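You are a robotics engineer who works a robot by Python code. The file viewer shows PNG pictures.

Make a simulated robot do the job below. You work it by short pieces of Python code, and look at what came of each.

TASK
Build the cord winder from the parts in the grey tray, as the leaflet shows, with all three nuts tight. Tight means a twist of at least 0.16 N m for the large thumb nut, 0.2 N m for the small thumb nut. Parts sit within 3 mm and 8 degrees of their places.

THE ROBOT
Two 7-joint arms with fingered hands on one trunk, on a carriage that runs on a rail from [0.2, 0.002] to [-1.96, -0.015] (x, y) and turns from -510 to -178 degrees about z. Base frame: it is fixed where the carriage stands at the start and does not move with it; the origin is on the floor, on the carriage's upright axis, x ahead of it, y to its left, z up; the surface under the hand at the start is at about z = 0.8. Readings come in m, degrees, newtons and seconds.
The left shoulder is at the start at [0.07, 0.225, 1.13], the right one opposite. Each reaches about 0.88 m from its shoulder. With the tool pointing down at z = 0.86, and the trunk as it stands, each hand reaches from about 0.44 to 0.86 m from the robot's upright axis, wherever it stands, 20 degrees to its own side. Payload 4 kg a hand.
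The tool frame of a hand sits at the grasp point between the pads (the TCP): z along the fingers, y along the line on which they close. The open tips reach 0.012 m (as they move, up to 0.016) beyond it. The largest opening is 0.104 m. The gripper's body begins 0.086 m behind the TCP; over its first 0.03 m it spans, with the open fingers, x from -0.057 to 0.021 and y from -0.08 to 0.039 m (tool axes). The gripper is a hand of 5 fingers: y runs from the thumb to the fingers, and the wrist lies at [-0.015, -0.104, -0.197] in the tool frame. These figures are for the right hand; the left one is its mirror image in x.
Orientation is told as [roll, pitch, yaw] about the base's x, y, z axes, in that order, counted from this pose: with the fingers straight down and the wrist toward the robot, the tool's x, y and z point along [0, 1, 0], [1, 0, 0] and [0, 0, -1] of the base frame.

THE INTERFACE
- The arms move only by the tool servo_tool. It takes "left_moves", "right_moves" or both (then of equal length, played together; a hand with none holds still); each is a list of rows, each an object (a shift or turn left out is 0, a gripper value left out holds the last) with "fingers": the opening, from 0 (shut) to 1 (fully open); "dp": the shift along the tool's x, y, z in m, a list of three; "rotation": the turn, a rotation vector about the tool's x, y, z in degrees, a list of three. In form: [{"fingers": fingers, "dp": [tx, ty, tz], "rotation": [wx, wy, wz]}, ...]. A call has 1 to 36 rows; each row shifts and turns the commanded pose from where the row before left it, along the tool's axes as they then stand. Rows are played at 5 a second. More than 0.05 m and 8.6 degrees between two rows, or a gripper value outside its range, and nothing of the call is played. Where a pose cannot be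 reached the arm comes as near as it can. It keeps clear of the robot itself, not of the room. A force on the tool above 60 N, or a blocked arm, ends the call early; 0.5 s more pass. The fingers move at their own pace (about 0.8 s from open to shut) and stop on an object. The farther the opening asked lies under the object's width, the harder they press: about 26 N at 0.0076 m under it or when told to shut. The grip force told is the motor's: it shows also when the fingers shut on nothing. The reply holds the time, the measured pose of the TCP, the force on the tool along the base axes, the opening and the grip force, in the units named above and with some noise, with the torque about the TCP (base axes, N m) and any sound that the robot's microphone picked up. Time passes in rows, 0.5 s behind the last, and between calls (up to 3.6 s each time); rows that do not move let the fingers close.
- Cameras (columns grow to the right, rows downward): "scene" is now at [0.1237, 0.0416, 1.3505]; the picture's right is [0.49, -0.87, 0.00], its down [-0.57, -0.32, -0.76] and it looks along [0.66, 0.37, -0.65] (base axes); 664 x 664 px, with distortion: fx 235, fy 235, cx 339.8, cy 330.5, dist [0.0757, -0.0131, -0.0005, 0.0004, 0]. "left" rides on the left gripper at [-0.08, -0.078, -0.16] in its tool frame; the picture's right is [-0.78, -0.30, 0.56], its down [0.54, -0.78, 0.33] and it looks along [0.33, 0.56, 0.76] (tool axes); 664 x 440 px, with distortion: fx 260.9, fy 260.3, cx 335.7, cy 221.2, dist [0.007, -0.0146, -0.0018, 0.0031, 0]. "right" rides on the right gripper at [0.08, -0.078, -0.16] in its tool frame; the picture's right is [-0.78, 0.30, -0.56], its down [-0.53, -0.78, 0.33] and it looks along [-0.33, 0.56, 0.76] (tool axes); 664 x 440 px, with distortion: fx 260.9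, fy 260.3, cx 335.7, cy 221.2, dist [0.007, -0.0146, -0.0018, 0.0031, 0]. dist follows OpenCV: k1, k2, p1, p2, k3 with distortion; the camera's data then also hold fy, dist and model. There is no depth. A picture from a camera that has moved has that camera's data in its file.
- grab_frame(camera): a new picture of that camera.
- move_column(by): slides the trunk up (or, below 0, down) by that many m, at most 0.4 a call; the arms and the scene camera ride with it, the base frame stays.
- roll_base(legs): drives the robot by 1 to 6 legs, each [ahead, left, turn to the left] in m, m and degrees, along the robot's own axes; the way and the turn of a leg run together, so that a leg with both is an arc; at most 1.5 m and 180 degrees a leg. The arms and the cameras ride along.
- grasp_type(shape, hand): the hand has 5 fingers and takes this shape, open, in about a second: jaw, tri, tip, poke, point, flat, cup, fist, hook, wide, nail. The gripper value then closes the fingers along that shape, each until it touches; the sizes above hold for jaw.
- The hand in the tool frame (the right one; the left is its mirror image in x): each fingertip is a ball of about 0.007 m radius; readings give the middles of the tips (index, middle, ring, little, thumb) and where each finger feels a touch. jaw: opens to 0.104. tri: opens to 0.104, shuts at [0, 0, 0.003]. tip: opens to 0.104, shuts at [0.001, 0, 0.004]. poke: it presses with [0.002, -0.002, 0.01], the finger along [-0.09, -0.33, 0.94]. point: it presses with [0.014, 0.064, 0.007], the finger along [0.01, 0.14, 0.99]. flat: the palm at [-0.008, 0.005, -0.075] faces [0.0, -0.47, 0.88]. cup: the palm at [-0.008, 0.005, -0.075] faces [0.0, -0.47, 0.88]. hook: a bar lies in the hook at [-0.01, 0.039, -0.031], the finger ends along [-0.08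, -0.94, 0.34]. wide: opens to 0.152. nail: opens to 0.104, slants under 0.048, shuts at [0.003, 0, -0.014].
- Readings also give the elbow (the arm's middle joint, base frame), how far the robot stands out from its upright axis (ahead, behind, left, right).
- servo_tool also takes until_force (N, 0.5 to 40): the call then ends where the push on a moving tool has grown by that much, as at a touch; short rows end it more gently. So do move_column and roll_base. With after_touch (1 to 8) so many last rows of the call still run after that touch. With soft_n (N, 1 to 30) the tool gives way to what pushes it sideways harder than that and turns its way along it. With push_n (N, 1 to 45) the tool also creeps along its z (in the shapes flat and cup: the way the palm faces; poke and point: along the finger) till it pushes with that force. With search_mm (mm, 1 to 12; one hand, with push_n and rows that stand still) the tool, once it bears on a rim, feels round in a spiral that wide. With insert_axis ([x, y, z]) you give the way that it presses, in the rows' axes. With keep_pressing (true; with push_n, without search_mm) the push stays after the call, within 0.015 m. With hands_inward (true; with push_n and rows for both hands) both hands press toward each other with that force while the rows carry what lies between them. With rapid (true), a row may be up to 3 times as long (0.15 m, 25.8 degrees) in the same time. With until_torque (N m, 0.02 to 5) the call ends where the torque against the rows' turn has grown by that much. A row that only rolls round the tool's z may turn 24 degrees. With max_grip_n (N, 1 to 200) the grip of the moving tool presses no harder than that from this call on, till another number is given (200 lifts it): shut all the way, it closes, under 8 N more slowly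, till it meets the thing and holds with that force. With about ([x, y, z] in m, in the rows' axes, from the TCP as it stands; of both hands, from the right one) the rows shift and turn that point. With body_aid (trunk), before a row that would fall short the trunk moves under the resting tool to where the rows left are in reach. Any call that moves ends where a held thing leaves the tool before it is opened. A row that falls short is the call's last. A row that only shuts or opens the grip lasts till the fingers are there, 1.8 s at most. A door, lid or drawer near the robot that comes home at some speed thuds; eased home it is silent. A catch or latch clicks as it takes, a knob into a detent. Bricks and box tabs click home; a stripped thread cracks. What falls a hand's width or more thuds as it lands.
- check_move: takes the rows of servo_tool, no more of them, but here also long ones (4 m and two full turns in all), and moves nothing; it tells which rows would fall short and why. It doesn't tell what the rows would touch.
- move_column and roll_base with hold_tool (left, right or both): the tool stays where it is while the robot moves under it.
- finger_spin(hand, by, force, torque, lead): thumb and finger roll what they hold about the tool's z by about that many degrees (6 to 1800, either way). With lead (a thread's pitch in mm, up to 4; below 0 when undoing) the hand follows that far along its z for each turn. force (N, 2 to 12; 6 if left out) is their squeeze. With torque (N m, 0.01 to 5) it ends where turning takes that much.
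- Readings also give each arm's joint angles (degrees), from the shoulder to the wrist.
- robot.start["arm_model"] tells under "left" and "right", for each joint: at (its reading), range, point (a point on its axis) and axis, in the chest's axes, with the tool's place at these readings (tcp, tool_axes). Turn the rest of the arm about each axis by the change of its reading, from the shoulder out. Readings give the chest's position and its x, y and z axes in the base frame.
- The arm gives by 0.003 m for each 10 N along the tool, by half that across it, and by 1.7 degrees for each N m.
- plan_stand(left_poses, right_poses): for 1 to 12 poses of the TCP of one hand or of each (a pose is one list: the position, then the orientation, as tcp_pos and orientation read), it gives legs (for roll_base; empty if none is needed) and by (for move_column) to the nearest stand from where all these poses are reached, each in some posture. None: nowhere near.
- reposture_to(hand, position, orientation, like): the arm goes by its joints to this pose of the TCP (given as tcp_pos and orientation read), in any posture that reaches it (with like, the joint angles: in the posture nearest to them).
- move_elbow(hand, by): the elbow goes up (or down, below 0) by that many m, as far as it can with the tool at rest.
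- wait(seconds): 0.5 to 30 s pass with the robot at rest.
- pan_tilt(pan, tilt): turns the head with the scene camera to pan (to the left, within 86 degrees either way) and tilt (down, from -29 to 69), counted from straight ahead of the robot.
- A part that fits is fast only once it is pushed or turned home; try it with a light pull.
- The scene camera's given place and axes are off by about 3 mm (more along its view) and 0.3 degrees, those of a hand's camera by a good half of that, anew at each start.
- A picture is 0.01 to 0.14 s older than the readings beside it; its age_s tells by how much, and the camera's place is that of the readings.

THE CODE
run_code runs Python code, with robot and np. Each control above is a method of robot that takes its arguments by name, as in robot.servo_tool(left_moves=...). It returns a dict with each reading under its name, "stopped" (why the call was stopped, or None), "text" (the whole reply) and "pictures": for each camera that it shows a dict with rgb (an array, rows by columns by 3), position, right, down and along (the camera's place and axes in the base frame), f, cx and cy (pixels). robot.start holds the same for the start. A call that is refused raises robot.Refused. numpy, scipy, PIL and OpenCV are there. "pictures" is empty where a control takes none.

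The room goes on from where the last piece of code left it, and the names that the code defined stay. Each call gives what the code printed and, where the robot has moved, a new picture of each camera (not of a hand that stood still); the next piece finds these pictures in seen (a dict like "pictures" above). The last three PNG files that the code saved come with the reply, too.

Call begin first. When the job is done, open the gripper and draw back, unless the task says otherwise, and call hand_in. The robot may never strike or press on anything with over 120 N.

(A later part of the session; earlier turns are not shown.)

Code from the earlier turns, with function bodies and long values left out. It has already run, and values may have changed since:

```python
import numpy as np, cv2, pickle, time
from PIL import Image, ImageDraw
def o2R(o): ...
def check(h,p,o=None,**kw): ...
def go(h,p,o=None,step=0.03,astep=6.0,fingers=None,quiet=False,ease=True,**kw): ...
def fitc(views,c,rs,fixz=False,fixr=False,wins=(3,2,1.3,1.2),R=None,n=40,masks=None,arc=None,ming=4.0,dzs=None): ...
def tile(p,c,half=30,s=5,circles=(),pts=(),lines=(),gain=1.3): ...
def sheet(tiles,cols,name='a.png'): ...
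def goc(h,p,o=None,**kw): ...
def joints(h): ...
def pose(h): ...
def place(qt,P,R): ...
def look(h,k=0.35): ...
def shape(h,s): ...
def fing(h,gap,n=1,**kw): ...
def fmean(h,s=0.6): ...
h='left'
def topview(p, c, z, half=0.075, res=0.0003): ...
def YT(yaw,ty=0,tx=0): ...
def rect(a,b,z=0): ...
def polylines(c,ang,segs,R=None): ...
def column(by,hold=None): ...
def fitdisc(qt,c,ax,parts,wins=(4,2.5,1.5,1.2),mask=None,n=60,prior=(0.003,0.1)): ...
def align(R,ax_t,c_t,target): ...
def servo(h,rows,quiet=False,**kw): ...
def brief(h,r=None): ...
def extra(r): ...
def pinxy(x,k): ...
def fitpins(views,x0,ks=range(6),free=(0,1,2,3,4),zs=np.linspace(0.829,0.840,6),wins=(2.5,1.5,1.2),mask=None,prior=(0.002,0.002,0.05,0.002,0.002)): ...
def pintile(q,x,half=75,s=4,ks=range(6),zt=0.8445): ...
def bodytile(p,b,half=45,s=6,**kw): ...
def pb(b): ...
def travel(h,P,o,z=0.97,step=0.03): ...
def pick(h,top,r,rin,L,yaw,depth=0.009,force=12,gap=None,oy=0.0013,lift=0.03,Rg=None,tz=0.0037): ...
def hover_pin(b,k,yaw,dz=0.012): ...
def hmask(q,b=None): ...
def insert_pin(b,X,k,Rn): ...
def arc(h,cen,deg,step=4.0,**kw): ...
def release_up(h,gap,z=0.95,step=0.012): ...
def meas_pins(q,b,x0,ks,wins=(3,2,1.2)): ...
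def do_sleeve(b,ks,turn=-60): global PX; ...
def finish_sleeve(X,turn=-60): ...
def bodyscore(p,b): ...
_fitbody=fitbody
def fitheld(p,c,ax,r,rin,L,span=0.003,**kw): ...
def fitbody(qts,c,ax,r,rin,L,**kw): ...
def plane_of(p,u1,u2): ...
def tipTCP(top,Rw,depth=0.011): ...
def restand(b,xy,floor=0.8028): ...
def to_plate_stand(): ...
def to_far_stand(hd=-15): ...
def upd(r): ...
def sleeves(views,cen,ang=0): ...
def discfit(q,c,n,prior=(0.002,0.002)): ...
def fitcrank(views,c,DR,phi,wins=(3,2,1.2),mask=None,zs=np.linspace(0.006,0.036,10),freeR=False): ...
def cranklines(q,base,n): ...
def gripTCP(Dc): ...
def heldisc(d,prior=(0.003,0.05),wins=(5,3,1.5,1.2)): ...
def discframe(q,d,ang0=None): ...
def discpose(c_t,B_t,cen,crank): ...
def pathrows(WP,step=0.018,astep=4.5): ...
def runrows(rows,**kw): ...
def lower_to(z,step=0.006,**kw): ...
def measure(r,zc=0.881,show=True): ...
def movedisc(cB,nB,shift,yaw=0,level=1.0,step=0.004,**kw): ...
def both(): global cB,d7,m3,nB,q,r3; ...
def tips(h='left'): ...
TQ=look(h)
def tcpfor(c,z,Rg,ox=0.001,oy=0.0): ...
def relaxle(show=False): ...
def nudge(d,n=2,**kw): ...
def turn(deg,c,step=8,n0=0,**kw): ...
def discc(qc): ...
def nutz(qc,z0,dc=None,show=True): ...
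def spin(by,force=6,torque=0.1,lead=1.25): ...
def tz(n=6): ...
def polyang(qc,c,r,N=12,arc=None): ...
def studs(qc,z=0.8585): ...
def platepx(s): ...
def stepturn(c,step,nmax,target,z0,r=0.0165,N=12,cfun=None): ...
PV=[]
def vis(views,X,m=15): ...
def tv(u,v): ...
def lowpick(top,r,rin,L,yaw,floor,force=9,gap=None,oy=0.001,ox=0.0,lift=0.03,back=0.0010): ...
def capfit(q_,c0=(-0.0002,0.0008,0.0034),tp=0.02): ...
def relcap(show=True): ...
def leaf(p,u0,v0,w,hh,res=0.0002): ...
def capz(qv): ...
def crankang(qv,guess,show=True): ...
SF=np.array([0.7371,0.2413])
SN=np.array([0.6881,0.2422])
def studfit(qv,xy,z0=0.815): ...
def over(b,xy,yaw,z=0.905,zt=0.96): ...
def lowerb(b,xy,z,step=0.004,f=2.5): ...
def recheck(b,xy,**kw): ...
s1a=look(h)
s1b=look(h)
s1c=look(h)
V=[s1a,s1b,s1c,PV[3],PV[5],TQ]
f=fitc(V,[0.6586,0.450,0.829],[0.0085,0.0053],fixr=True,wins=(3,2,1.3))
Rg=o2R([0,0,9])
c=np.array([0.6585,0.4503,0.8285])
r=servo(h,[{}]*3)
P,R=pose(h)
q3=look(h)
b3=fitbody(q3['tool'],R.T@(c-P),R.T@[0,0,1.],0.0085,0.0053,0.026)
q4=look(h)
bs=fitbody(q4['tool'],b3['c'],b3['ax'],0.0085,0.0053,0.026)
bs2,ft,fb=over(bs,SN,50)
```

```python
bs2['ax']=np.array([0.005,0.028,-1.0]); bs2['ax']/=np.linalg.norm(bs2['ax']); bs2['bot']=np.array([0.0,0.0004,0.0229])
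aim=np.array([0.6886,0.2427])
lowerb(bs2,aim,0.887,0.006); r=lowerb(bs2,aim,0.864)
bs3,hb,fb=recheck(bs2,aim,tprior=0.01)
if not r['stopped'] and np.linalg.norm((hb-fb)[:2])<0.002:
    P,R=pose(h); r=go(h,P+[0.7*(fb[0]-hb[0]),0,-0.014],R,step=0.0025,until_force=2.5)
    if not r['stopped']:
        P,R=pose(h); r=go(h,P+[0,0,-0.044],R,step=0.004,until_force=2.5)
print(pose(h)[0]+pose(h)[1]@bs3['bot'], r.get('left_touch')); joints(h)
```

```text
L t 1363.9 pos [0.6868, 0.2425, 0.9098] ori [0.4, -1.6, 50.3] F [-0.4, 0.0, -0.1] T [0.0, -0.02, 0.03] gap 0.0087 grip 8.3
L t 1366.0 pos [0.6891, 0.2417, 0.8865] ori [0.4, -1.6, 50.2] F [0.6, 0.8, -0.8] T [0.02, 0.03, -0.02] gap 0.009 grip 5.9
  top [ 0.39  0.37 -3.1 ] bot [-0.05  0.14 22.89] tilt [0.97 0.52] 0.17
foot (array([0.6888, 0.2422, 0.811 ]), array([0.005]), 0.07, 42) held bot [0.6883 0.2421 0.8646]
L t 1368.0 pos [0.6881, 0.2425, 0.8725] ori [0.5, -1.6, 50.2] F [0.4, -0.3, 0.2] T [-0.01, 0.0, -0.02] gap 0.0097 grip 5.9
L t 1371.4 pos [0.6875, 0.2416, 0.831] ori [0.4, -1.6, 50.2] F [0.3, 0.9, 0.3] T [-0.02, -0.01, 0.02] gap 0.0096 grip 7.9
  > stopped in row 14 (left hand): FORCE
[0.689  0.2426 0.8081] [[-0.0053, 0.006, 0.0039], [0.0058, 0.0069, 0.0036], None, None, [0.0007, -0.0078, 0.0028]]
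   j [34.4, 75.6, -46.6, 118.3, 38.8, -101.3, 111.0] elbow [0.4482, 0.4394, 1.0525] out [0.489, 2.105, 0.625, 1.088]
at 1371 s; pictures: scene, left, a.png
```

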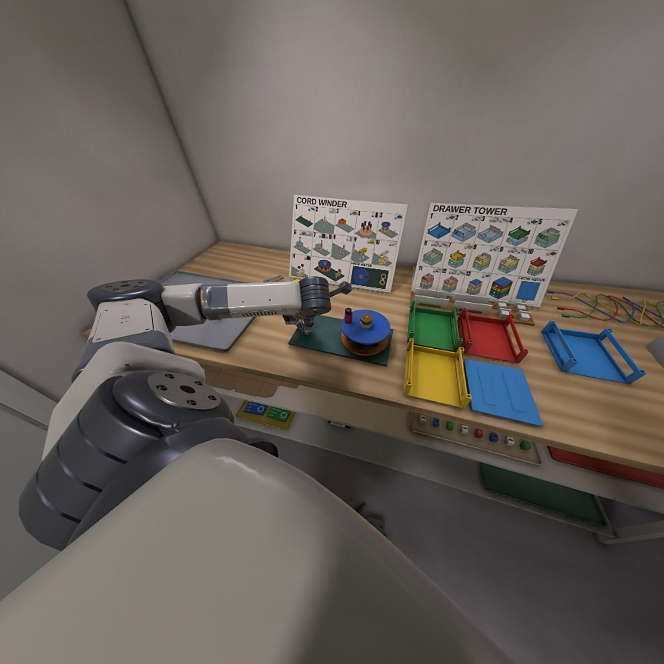

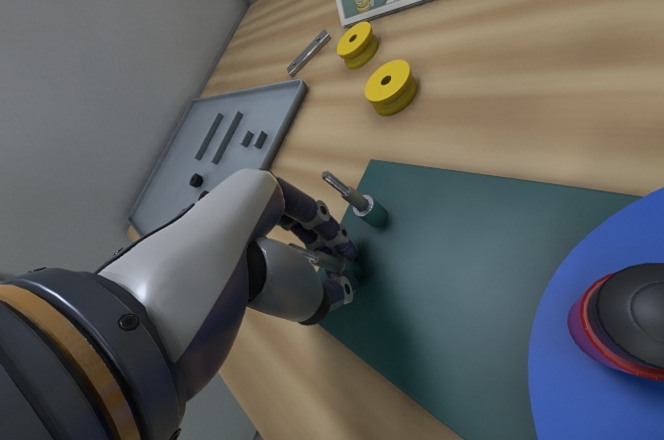

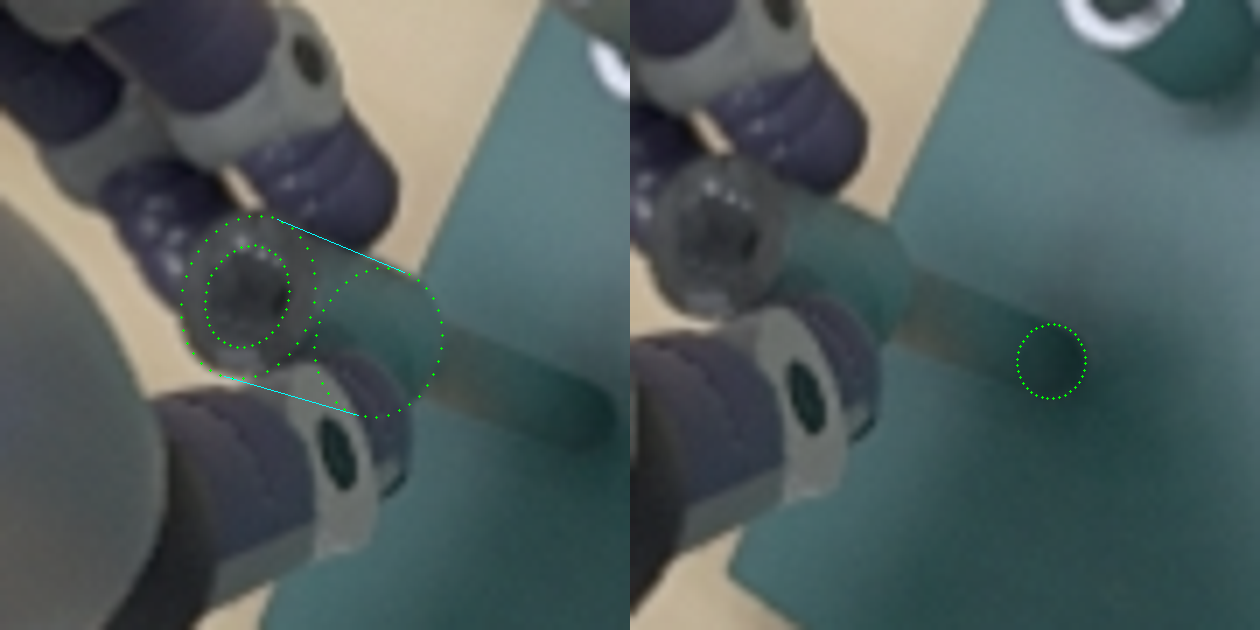

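```python
release_up(h,0.03,z=0.92)
goc(h,[0.72,0.27,0.94],[0,0,15],quiet=True)
goc(h,[0.84,0.285,0.92],[0,0,10],quiet=True); joints(h)
bp=lowpick([0.864,0.2877,0.8202],0.023,0.0052,0.021,10,0.7988,force=12,gap=0.062,oy=0.0,lift=0.03)
```

```text
L t 1376.9 pos [0.6882, 0.2403, 0.9188] ori [0.5, -1.6, 50.2] F [-0.5, -0.1, -0.1] T [0.04, 0.06, 0.01] gap 0.0305 grip 0.0
   j [45.1, 74.9, -36.3, 88.9, 53.7, -72.6, 44.6] elbow [0.4568, 0.4321, 1.067] out [0.612, 2.105, 0.637, 1.088]
  top [864.29 287.61 820.2 ] bot [864.29 287.61 799.2 ] tilt [-0.01 -0.01] 0.16
  top [864.68 288.15 820.2 ] bot [864.68 288.15 799.2 ] tilt [-0. -0.] 0.12
floor at tcp z 0.8121 True
L t 1392.4 pos [0.8628, 0.287, 0.8124] ori [0.2, 0.0, 10.1] F [0.2, -1.6, 2.2] T [0.02, -0.06, 0.02] gap 0.0366 grip 5.3
  touch [[-0.0057, 0.0211, 0.0068], [0.0078, 0.0215, 0.0073], None, None, [0.0, -0.0241, 0.0034]]
  top [-0.28 -0.71 -6.9 ] bot [-0.  -0.8 14.1] tilt [-0.75  0.26] 0.14
L t 1394.3 pos [0.8637, 0.2877, 0.8425] ori [0.1, 0.2, 10.0] F [0.3, 0.0, -0.9] T [-0.01, 0.0, 0.0] gap 0.034 grip 8.7
  top [ 0.15 -0.35 -6.9 ] bot [-1.2  -1.11 14.04] tilt [3.69 2.05] 0.1
at 1394 s; pictures: scene, left, a.png
```

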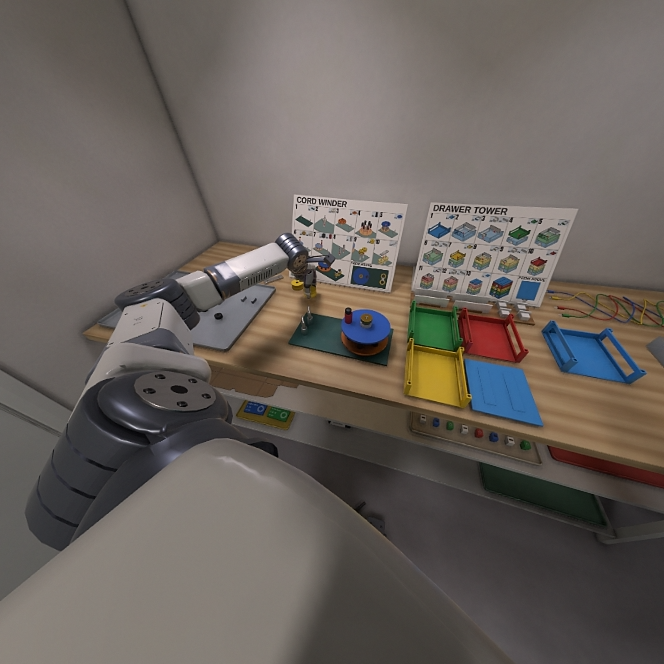

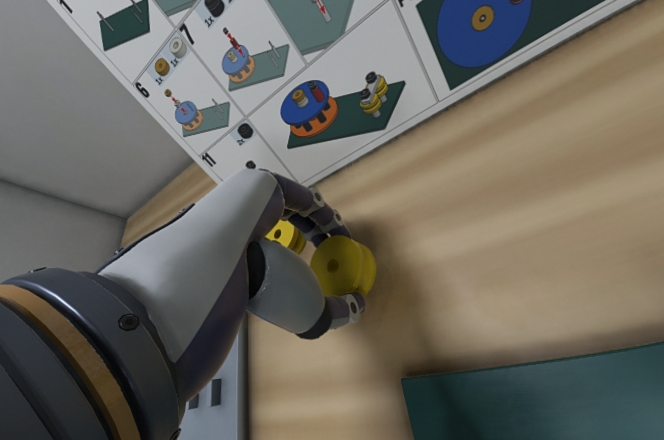

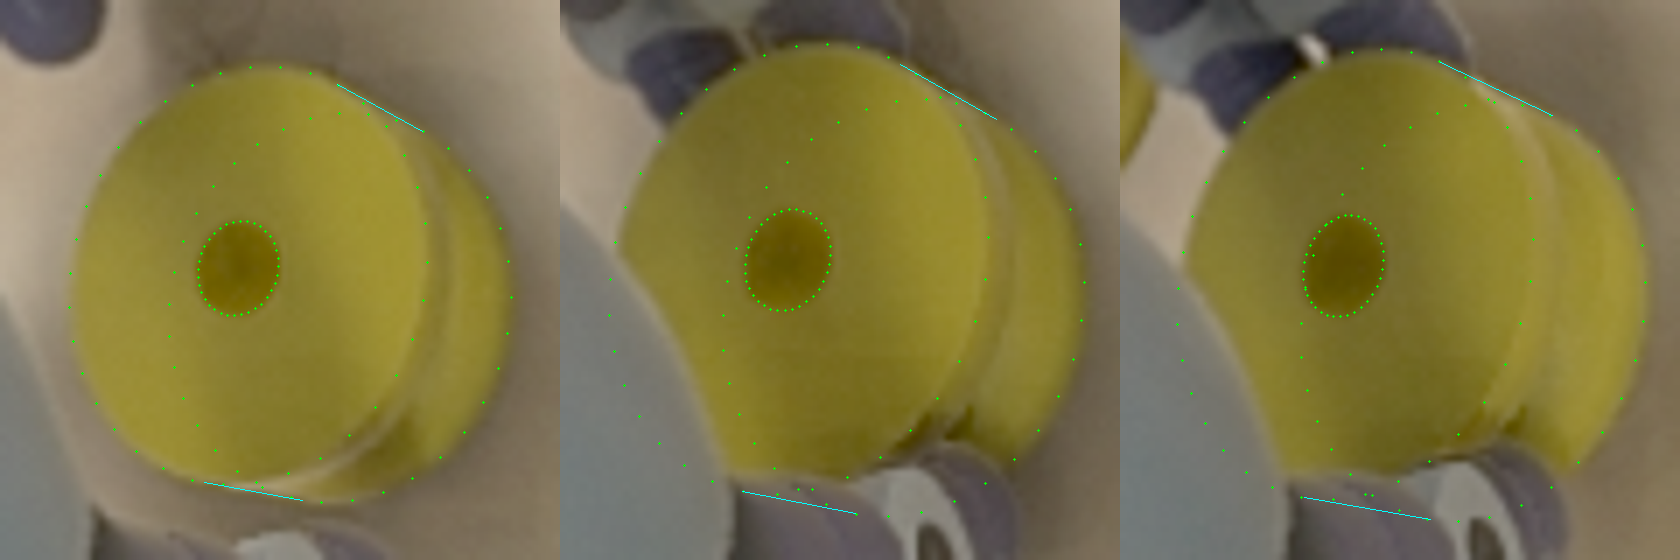

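```python
def pulfit(qv,b):
    d=fitdisc(qv['tool'],b['c'],b['ax'],[(0.023,0),(0.0052,0)],wins=(2,1.5,1.2),n=72,prior=(0.003,0.1))
    b2=_fitbody(qv['tool'],d[0],d[1][:,2],0.023,0.0052,0.021,wins=(2,1.3,1.2),zprior=0.003)
    print('  disc fit',(d[0]*1000).round(2),np.degrees(np.arcsin(d[1][:2,2])).round(2),d[2:],end=' |'); pb(b2); return b2
bp=pulfit(look(h),bp)
bp2,ft,fb=over(bp,SN,45,z=0.91,zt=0.945)
qv=look(h); bp3=pulfit(qv,bp2)
st=fitc([qv],np.r_[SN,0.835],[0.0085],fixz=True,fixr=True,wins=(2,1.3)); print('spacer top',st)
sheet([bodytile(qv['tool'],bp3,55,6),tile(qv,np.r_[SN,0.86],55,6,circles=[(ft,0.0026),(st[0],0.0085)])],2)
```

```text
disc fit [ 0.19 -0.3  -6.88] [4.04 2.01] (0.12, 129) |  top [ 0.22 -0.31 -6.79] bot [-1.12 -1.03 14.16] tilt [3.67 1.96] 0.11
L t 1400.7 pos [0.6881, 0.2433, 0.9233] ori [3.7, -2.0, 44.8] F [-0.2, 0.0, -0.4] T [0.02, -0.02, 0.01] gap 0.0345 grip 8.2
   j [45.3, 77.5, -41.3, 121.1, 46.3, -111.5, 97.5] elbow [0.4533, 0.4436, 1.0741] out [0.489, 2.105, 0.628, 1.088]
  top [ 0.41 -0.25 -6.79] bot [-0.76 -1.18 14.16] tilt [3.21 2.54] 0.15
tip (array([0.6879, 0.2395, 0.881 ]), array([0.0022]), 0.05, 9) foot (array([0.6884, 0.2416, 0.811 ]), array([0.005]), 0.05, 34) held bot [0.6877 0.2425 0.9099]
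  disc fit [ 0.21 -0.42 -7.2 ] [3.89 2.36] (0.14, 130) |  top [ 0.24 -0.42 -7.23] bot [-0.93 -1.5  13.71] tilt [3.18 2.94] 0.11
spacer top (array([0.6871, 0.2411, 0.835 ]), array([0.0085]), 0.18, 39)
at 1401 s; pictures: scene, left, a.png
```

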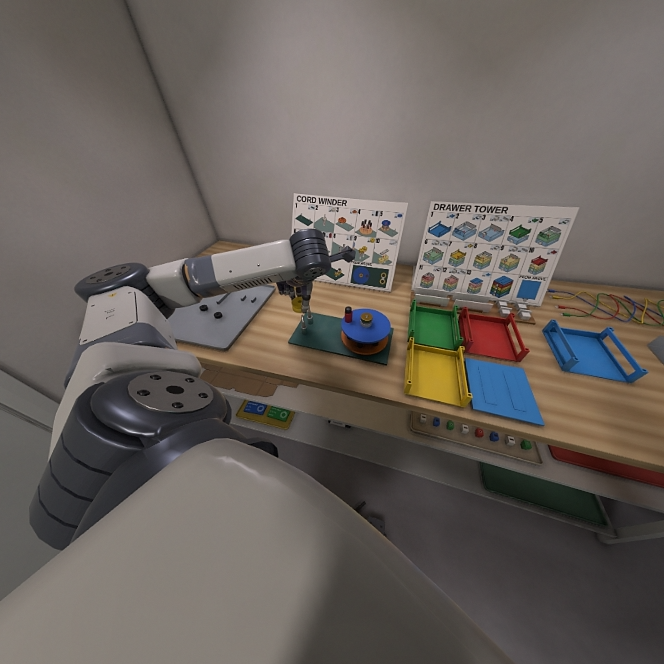

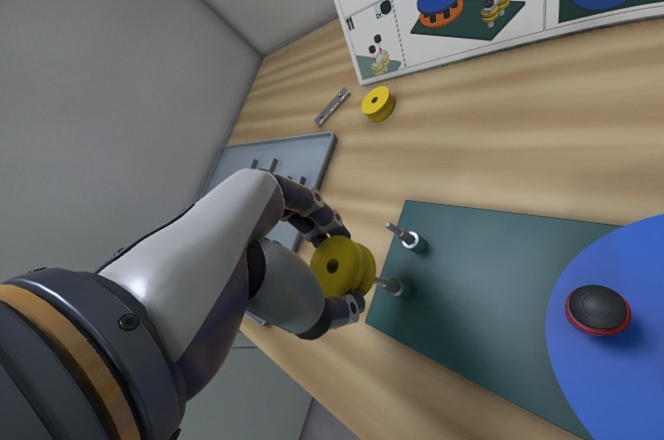

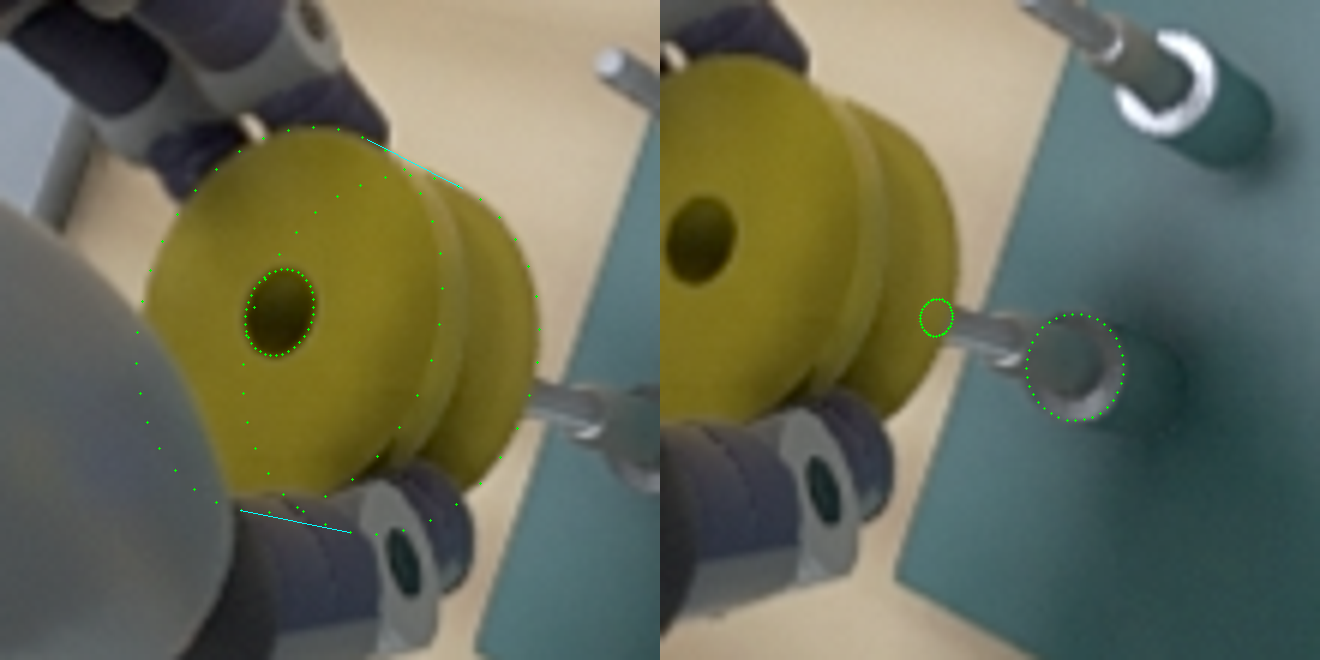

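```python
def farref(qv,z=0.834):
    v=qv['position']-np.r_[SF,z]; az=np.degrees(np.arctan2(v[1],v[0]))
    return fitc([qv],np.r_[SF,z],[0.0085],fixz=True,fixr=True,wins=(2.5,1.3),arc=(az-110,az+110))
print(farref(qv), fitc([qv],np.r_[SF,0.881],[0.0022],fixz=True,wins=(2.5,1.3)))
aim=np.array([0.6875,0.2418])
lowerb(bp3,aim,0.887,0.006); r=lowerb(bp3,aim,0.864)
qv=look(h); bp4=pulfit(qv,bp3); fr=farref(qv); tp=fitc([qv],np.r_[SF,0.881],[0.0022],fixz=True,wins=(2.5,1.3))
hb=qv['tcp']+qv['Rt']@bp4['bot']; print('held',hb,'ref',fr[0]+[-0.049,0.0009,0],tp[0]+[-0.049,0.0009,0])
sheet([bodytile(qv['tool'],bp4,55,6),tile(qv,np.r_[SF,0.86],55,6,circles=[(tp[0],tp[1][0]),(fr[0],0.0085)])],2)
```

```text
(array([0.7362, 0.2407, 0.834 ]), array([0.0085]), 0.08, 42) (array([0.7368, 0.2412, 0.881 ]), array([0.0018]), 0.09, 42)
L t 1402.3 pos [0.6896, 0.2419, 0.9026] ori [3.2, -3.1, 44.7] F [0.5, 0.1, 0.0] T [0.01, 0.02, 0.0] gap 0.0345 grip 8.6
L t 1404.4 pos [0.6879, 0.243, 0.8781] ori [3.3, -2.9, 44.8] F [0.2, -0.4, 0.1] T [0.0, 0.03, -0.02] gap 0.0345 grip 8.7
  disc fit [-0.16 -0.86 -8.18] [4.22 3.06] (0.13, 122) |  top [ 0.01 -0.68 -7.85] bot [-1.21 -1.84 13.08] tilt [3.31 3.17] 0.11
held [0.687  0.2416 0.8649] ref [0.6876 0.2428 0.834 ] [0.6877 0.2429 0.881 ]
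at 1404 s; pictures: scene, left, a.png
```

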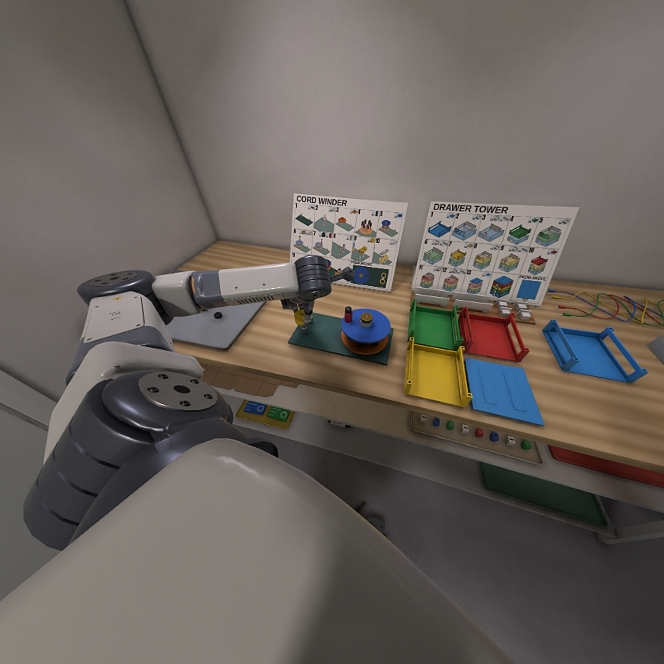

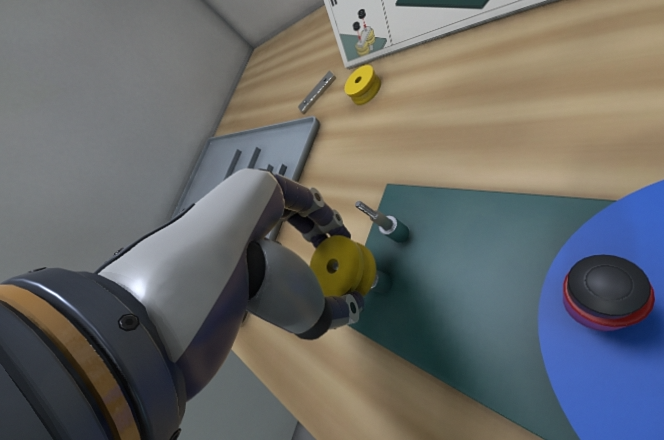

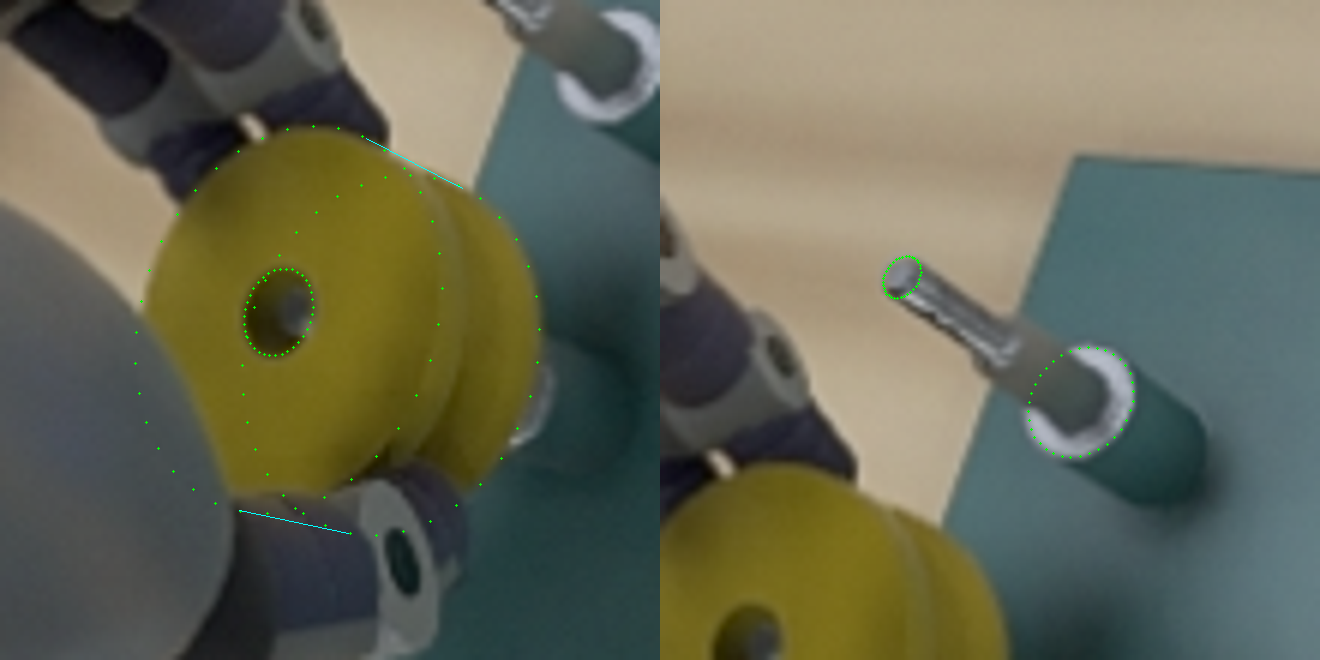

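```python
P,R=pose(h); r=go(h,P+[0.0005,0.0009,-0.003],R,step=0.002,until_force=2.5)
if not r['stopped']:
    P,R=pose(h); r=go(h,P+[0,0,-0.031],R,step=0.003,until_force=2.5)
qv=look(h); print(qv['tcp']+qv['Rt']@bp3['bot'], r.get('left_touch')); sheet([tile(qv['tool'],[0,0,0.0],60,7)],1)
```

```text
L t 1406.0 pos [0.6896, 0.2434, 0.8757] ori [3.3, -2.9, 44.8] F [0.6, 0.0, -0.9] T [-0.01, 0.0, 0.02] gap 0.0345 grip 8.6
L t 1407.4 pos [0.6878, 0.2439, 0.8705] ori [3.3, -2.9, 44.8] F [-0.8, -1.9, -0.9] T [-0.01, -0.05, 0.01] gap 0.0339 grip 10.0
  > stopped in row 5 (left hand): FORCE
[0.6883 0.2428 0.857 ] [[-0.0069, 0.0209, 0.0014], [0.0069, 0.0217, 0.005], None, None, [0.001, -0.0233, 0.0007]]
at 1407 s; pictures: scene, left, a.png
```

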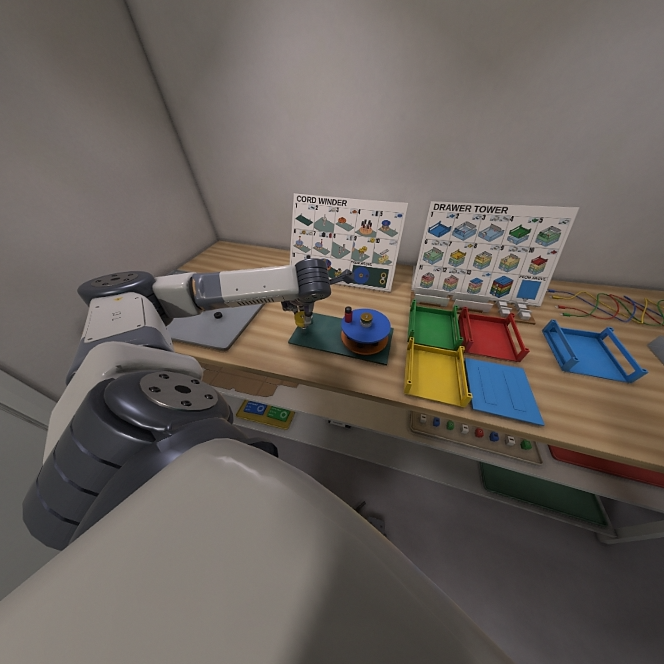

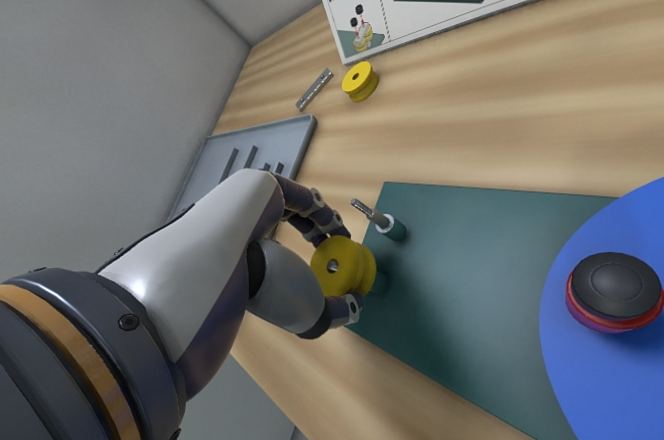

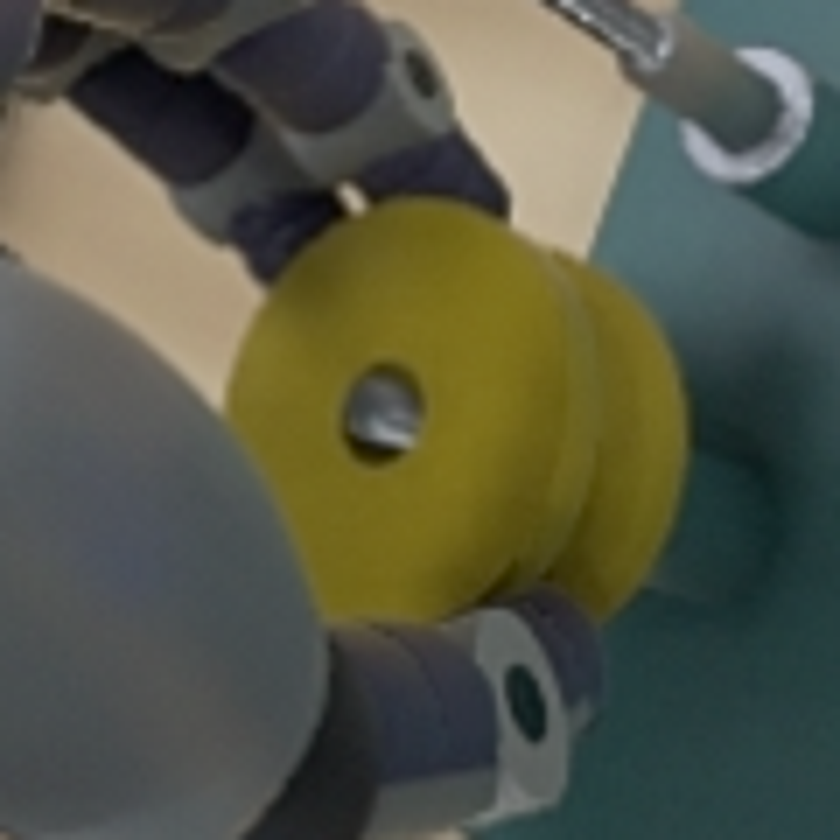

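```python
def slide(dz,step=0.003,f=2.5,tries=4,k=0.0006):
    P0,R=pose(h); zt=P0[2]-dz
    for i in range(tries):
        P,R=pose(h)
        r=go(h,[P[0],P[1],zt],R,step=step,until_force=f,quiet=True)
        F=fmean(h); P,R=pose(h); print('  z',P[2].round(4),'xy',P[:2],'F',F,'stopped' if r['stopped'] else '')
        if not r['stopped'] or np.linalg.norm(F[:2])<0.5: break
        d=F[:2]/np.linalg.norm(F[:2])*0.0008
        go(h,P+[d[0],d[1],-0.0009],R,step=0.002,quiet=True,until_force=f)
    return r
F=fmean(h); print(F)
P,R=pose(h); d=F[:2]/np.linalg.norm(F[:2])*0.0011; go(h,P+[d[0],d[1],0],R,step=0.002); print(fmean(h))
r=slide(0.026)
qv=look(h); print(qv['tcp']+qv['Rt']@bp3['bot']); sheet([tile(qv['tool'],[0,0,0.0],60,7)],1)
```

```text
[-0.62 -1.24 -0.84]
L t 1408.7 pos [0.6886, 0.2415, 0.8729] ori [3.3, -2.9, 44.8] F [1.0, 0.0, 0.2] T [-0.03, -0.03, -0.01] gap 0.0334 grip 8.4
[-0.09  0.14 -0.21]
  z 0.8505 xy [0.6882 0.2425] F [-0.01 -0.42  0.24] stopped
[0.6878 0.2425 0.8369]
at 1413 s; pictures: scene, left, a.png
```

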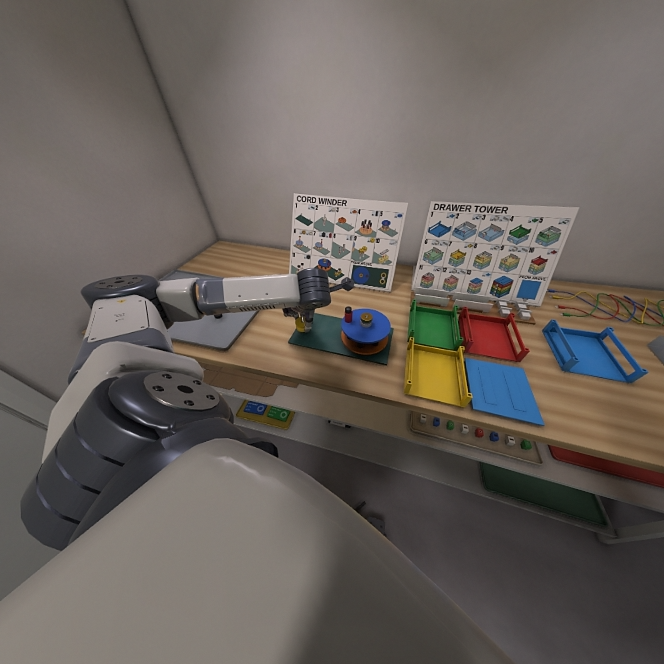

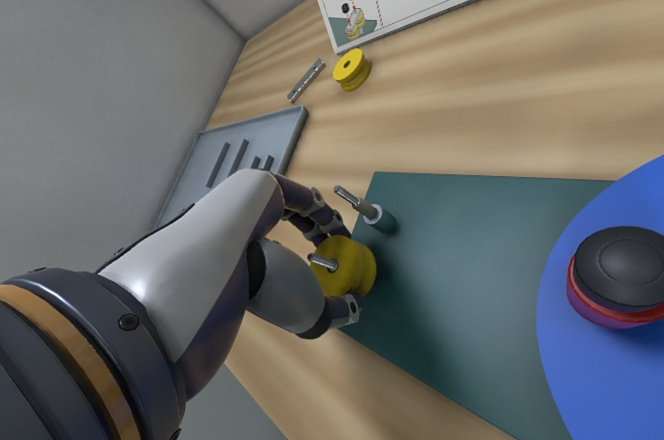

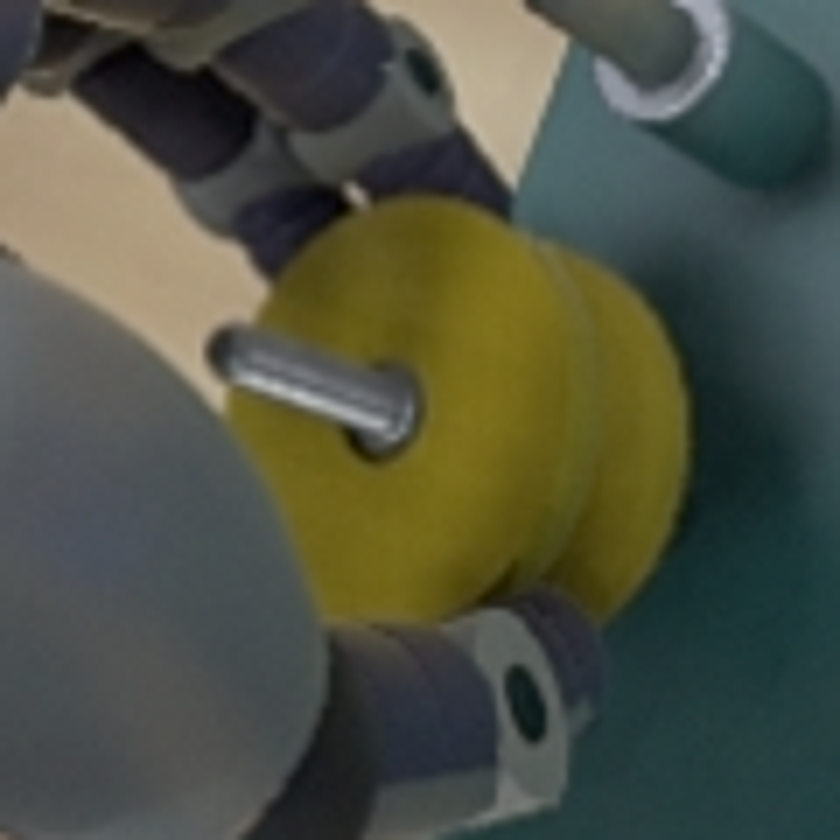

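```python
fing(h,0.057,2); P,R=pose(h); go(h,P+[0,0,0.025],R,step=0.005,until_force=3); go(h,P+[0,0,0.07],R,step=0.012,quiet=True)
pa=look(h); print('pulley top',fitc([pa],np.r_[SN,0.856],[0.023],fixr=True))
goc(h,[0.73,0.28,0.94],[0,0,20],quiet=True)
goc(h,[0.90,0.35,0.92],[0,0,25],quiet=True); joints(h)
print(check(h,[0.9334,0.3667,0.812],[0,0,25]))
bp=lowpick([0.9334,0.3667,0.8198],0.023,0.0052,0.021,25,0.7988,force=12,gap=0.060,oy=0.0,lift=0.03,back=0.002)
```

```text
L t 1414.2 pos [0.6877, 0.2438, 0.8503] ori [3.3, -2.9, 44.8] F [0.6, -0.5, 0.5] T [0.05, -0.02, 0.04] gap 0.0572 grip 0.1
L t 1416.1 pos [0.6873, 0.2438, 0.8741] ori [3.3, -3.0, 44.8] F [-0.1, 0.6, -0.1] T [-0.03, 0.01, -0.01] gap 0.0572 grip 0.1
pulley top (array([0.6879, 0.2434, 0.8552]), array([0.023]), 0.06, 42)
   j [54.3, 66.2, -37.3, 67.9, 44.5, -75.0, 43.7] elbow [0.4954, 0.397, 1.0586] out [0.639, 2.105, 0.721, 1.088]
every row is in reach
left fingertips at the last pose, as now bent (base frame): [[0.97, 0.374, 0.808], [0.962, 0.389, 0.808], [0.916, 0.386, 0.867], [0.911, 0.396, 0.874], [0.9, 0.351, 0.809]]
  top [932.99 367.22 819.8 ] bot [932.99 367.22 798.8 ] tilt [-0.01 -0.01] 0.1
  top [933.33 366.47 819.8 ] bot [933.33 366.47 798.8 ] tilt [-0.01  0.  ] 0.14
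floor at tcp z 0.8121 True
L t 1433.1 pos [0.9328, 0.3669, 0.8148] ori [0.2, 0.0, 25.0] F [0.0, 0.6, 1.5] T [0.03, -0.06, 0.02] gap 0.0351 grip 9.9
  touch [[-0.0092, 0.021, 0.003], [0.0072, 0.0212, 0.0066], None, None, [-0.0001, -0.0233, 0.0028]]
  top [ 0.58  1.12 -5.62] bot [ 0.55  0.55 15.37] tilt [0.1  1.54] 0.14
L t 1435.1 pos [0.9333, 0.3664, 0.8432] ori [0.2, 0.1, 25.0] F [0.3, 0.5, 0.0] T [0.02, 0.02, 0.03] gap 0.0348 grip 9.9
  top [ 0.64  1.03 -5.64] bot [ 0.18  0.09 15.33] tilt [1.26 2.55] 0.15
at 1435 s; pictures: scene, left, a.png
```

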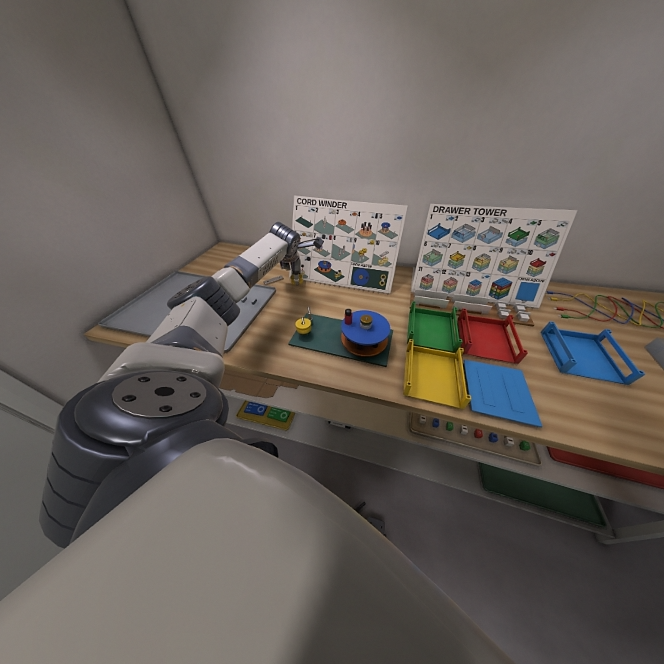

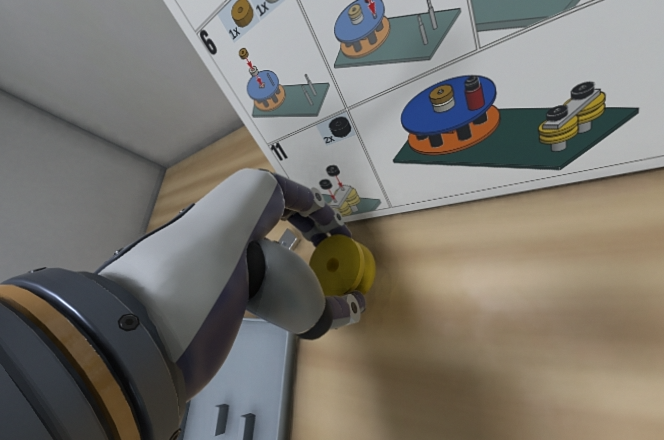

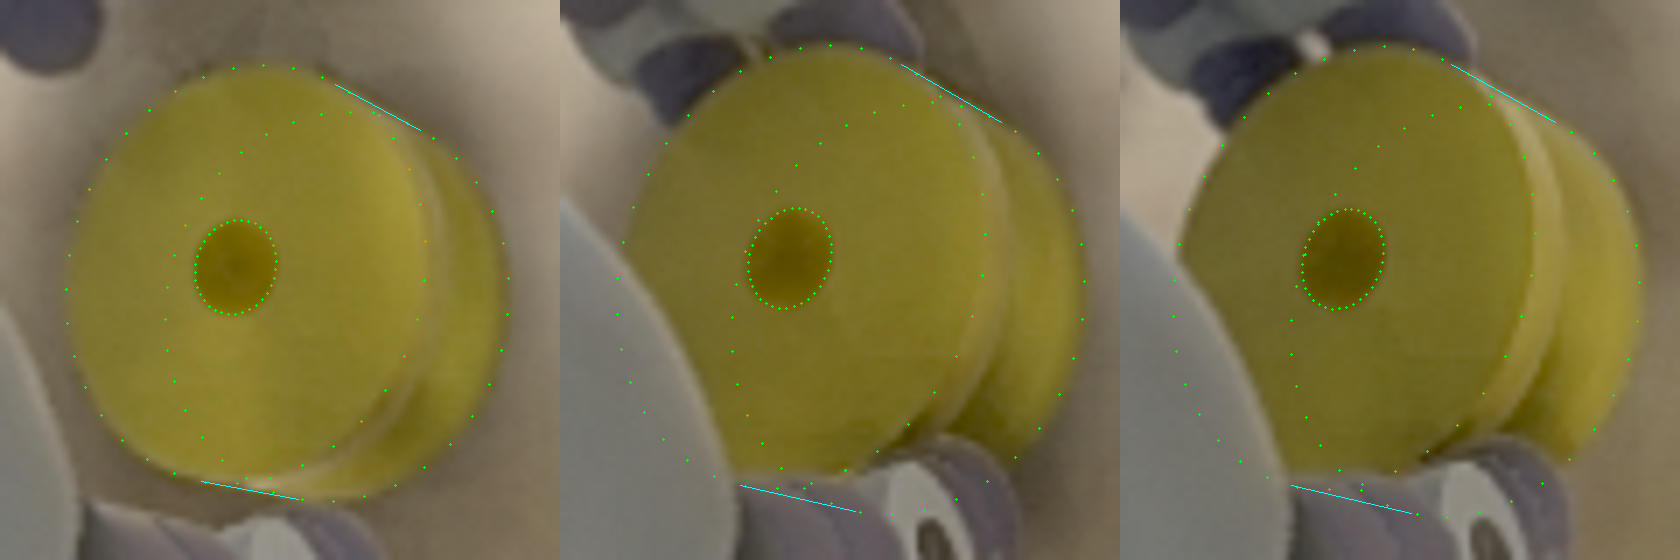

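```python
bp=pulfit(look(h),bp)
P,R=pose(h); goc(h,[0.87,0.34,0.90],R,step=0.015,quiet=True)
goc(h,[0.78,0.28,0.945],[0,0,-20],step=0.02,quiet=True)
bp2,ft,fb=over(bp,SF,-86,z=0.912,zt=0.945)
def refs(qv):
    np_=fitc([qv],np.r_[SN,0.8555],[0.023],fixr=True,wins=(3,2,1.3)); print('near pulley',np_); return np_[0]
qv=look(h); bp3=pulfit(qv,bp2); npul=refs(qv); fr=farref(qv); print('far spacer',fr,'held',qv['tcp']+qv['Rt']@bp3['bot'])
sheet([bodytile(qv['tool'],bp3,55,6),tile(qv,np.r_[SF,0.85],55,6,circles=[(npul,0.023),(fr[0],0.0085)])],2)
```

```text
disc fit [ 0.84  1.25 -5.28] [1.75 1.28] (0.14, 132) |  top [ 0.52  0.99 -5.8 ] bot [-0.07  0.17 15.18] tilt [1.62 2.25] 0.15
L t 1445.3 pos [0.7369, 0.2417, 0.9287] ori [1.8, -2.0, -85.9] F [-0.6, 0.1, -0.8] T [-0.04, -0.01, 0.0] gap 0.0337 grip 9.7
   j [36.6, 81.4, -30.1, 83.3, 116.8, -76.9, -66.2] elbow [0.4335, 0.4592, 1.0925] out [0.546, 2.105, 0.649, 1.088]
  top [ 0.96  0.5  -5.82] bot [-0.42  0.18 15.13] tilt [3.78 0.87] 0.14
tip (array([0.7384, 0.242 , 0.881 ]), array([0.0026]), 0.0, 2) foot (array([0.7376, 0.2415, 0.811 ]), array([0.005]), 0.09, 19) held bot [0.7369 0.241  0.9126]
  disc fit [ 0.67  0.18 -6.46] [3.75 1.23] (0.12, 128) |  top [ 0.61  0.11 -6.59] bot [-0.53 -0.55 14.37] tilt [3.12 1.8 ] 0.13
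near pulley (array([0.6869, 0.2439, 0.8567]), array([0.023]), 0.06, 41)
far spacer (array([0.7352, 0.2421, 0.834 ]), array([0.0085]), 0.11, 41) held [0.7367 0.2417 0.9133]
at 1445 s; pictures: scene, left, a.png
```

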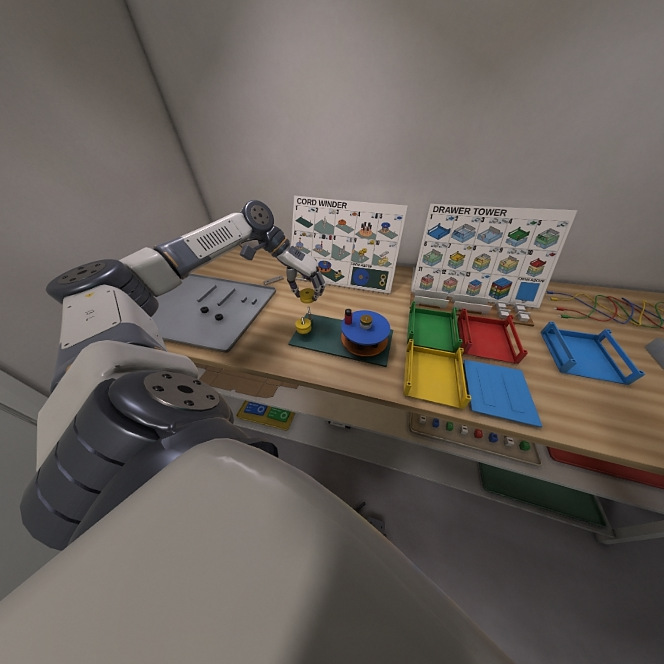

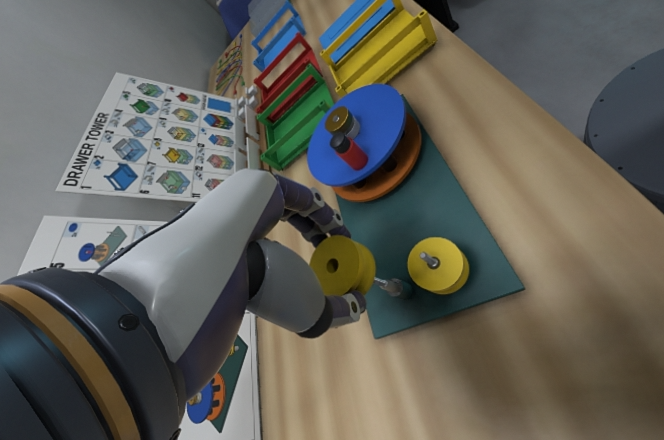

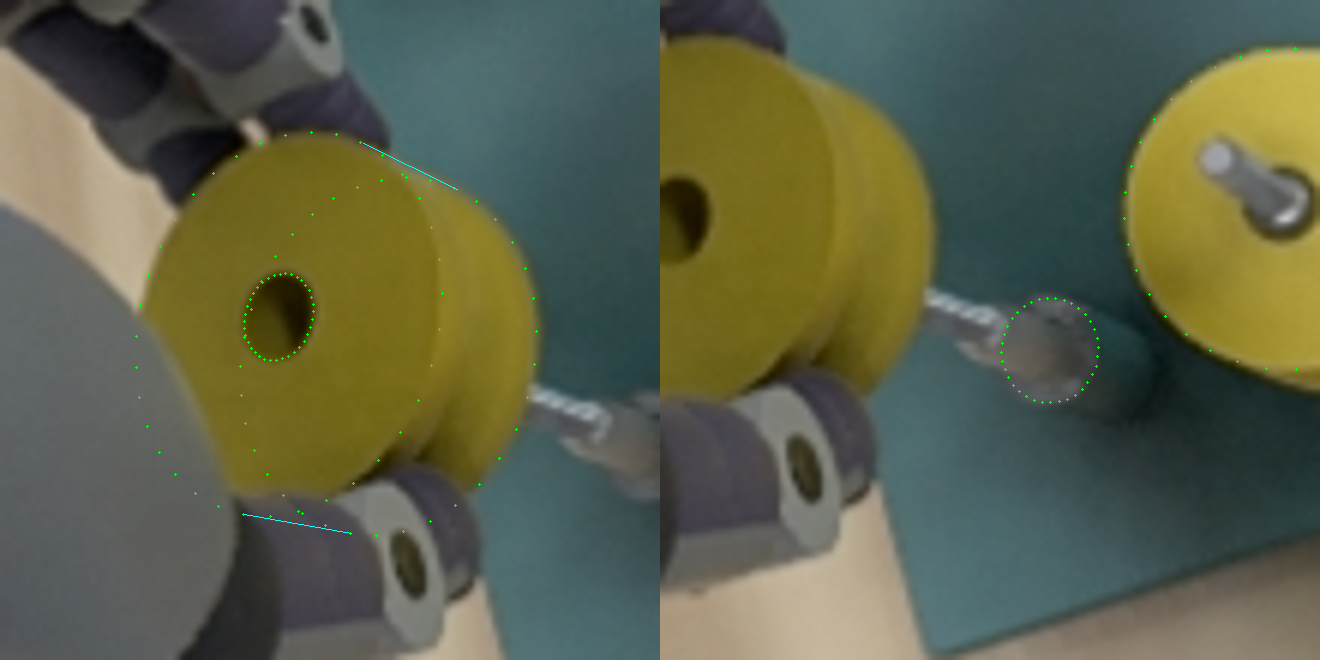

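```python
aim=np.array([0.7358,0.2422])
lowerb(bp3,aim,0.887,0.006); r=lowerb(bp3,aim,0.864)
qv=look(h); bp4=pulfit(qv,bp3); npul=refs(qv); hb=qv['tcp']+qv['Rt']@bp4['bot']; print('held',hb,'ref',npul+[0.049,-0.0012,0])
if not r['stopped']:
    r=slide(0.031)
qv=look(h); print(qv['tcp']+qv['Rt']@bp3['bot']); sheet([tile(qv['tool'],[-0.01,0,0.0],70,6)],1)
```

```text
L t 1447.3 pos [0.7364, 0.2414, 0.9002] ori [3.0, -1.9, -86.2] F [0.6, 0.2, 0.0] T [-0.01, -0.03, 0.01] gap 0.0337 grip 9.9
L t 1449.3 pos [0.7357, 0.2427, 0.8802] ori [3.6, -1.8, -86.2] F [0.3, 0.4, 0.0] T [0.04, 0.04, -0.02] gap 0.0337 grip 9.6
  disc fit [ 0.48 -0.   -6.83] [3.63 1.51] (0.13, 130) |  top [ 0.52 -0.   -6.78] bot [-0.66 -0.65 14.18] tilt [3.2  1.76] 0.09
near pulley (array([0.6864, 0.2433, 0.8567]), array([0.023]), 0.06, 42)
held [0.7361 0.242  0.8649] ref [0.7354 0.2421 0.8567]
  z 0.8504 xy [0.7356 0.2422] F [-1.27  0.25 -0.94] stopped
  z 0.8501 xy [0.7351 0.2424] F [-0.64 -0.06  0.39] stopped
  z 0.8496 xy [0.7343 0.2422] F [ 0.27 -0.35  0.67] stopped
[0.7346 0.2421 0.8355]
at 1458 s; pictures: scene, left, a.png
```

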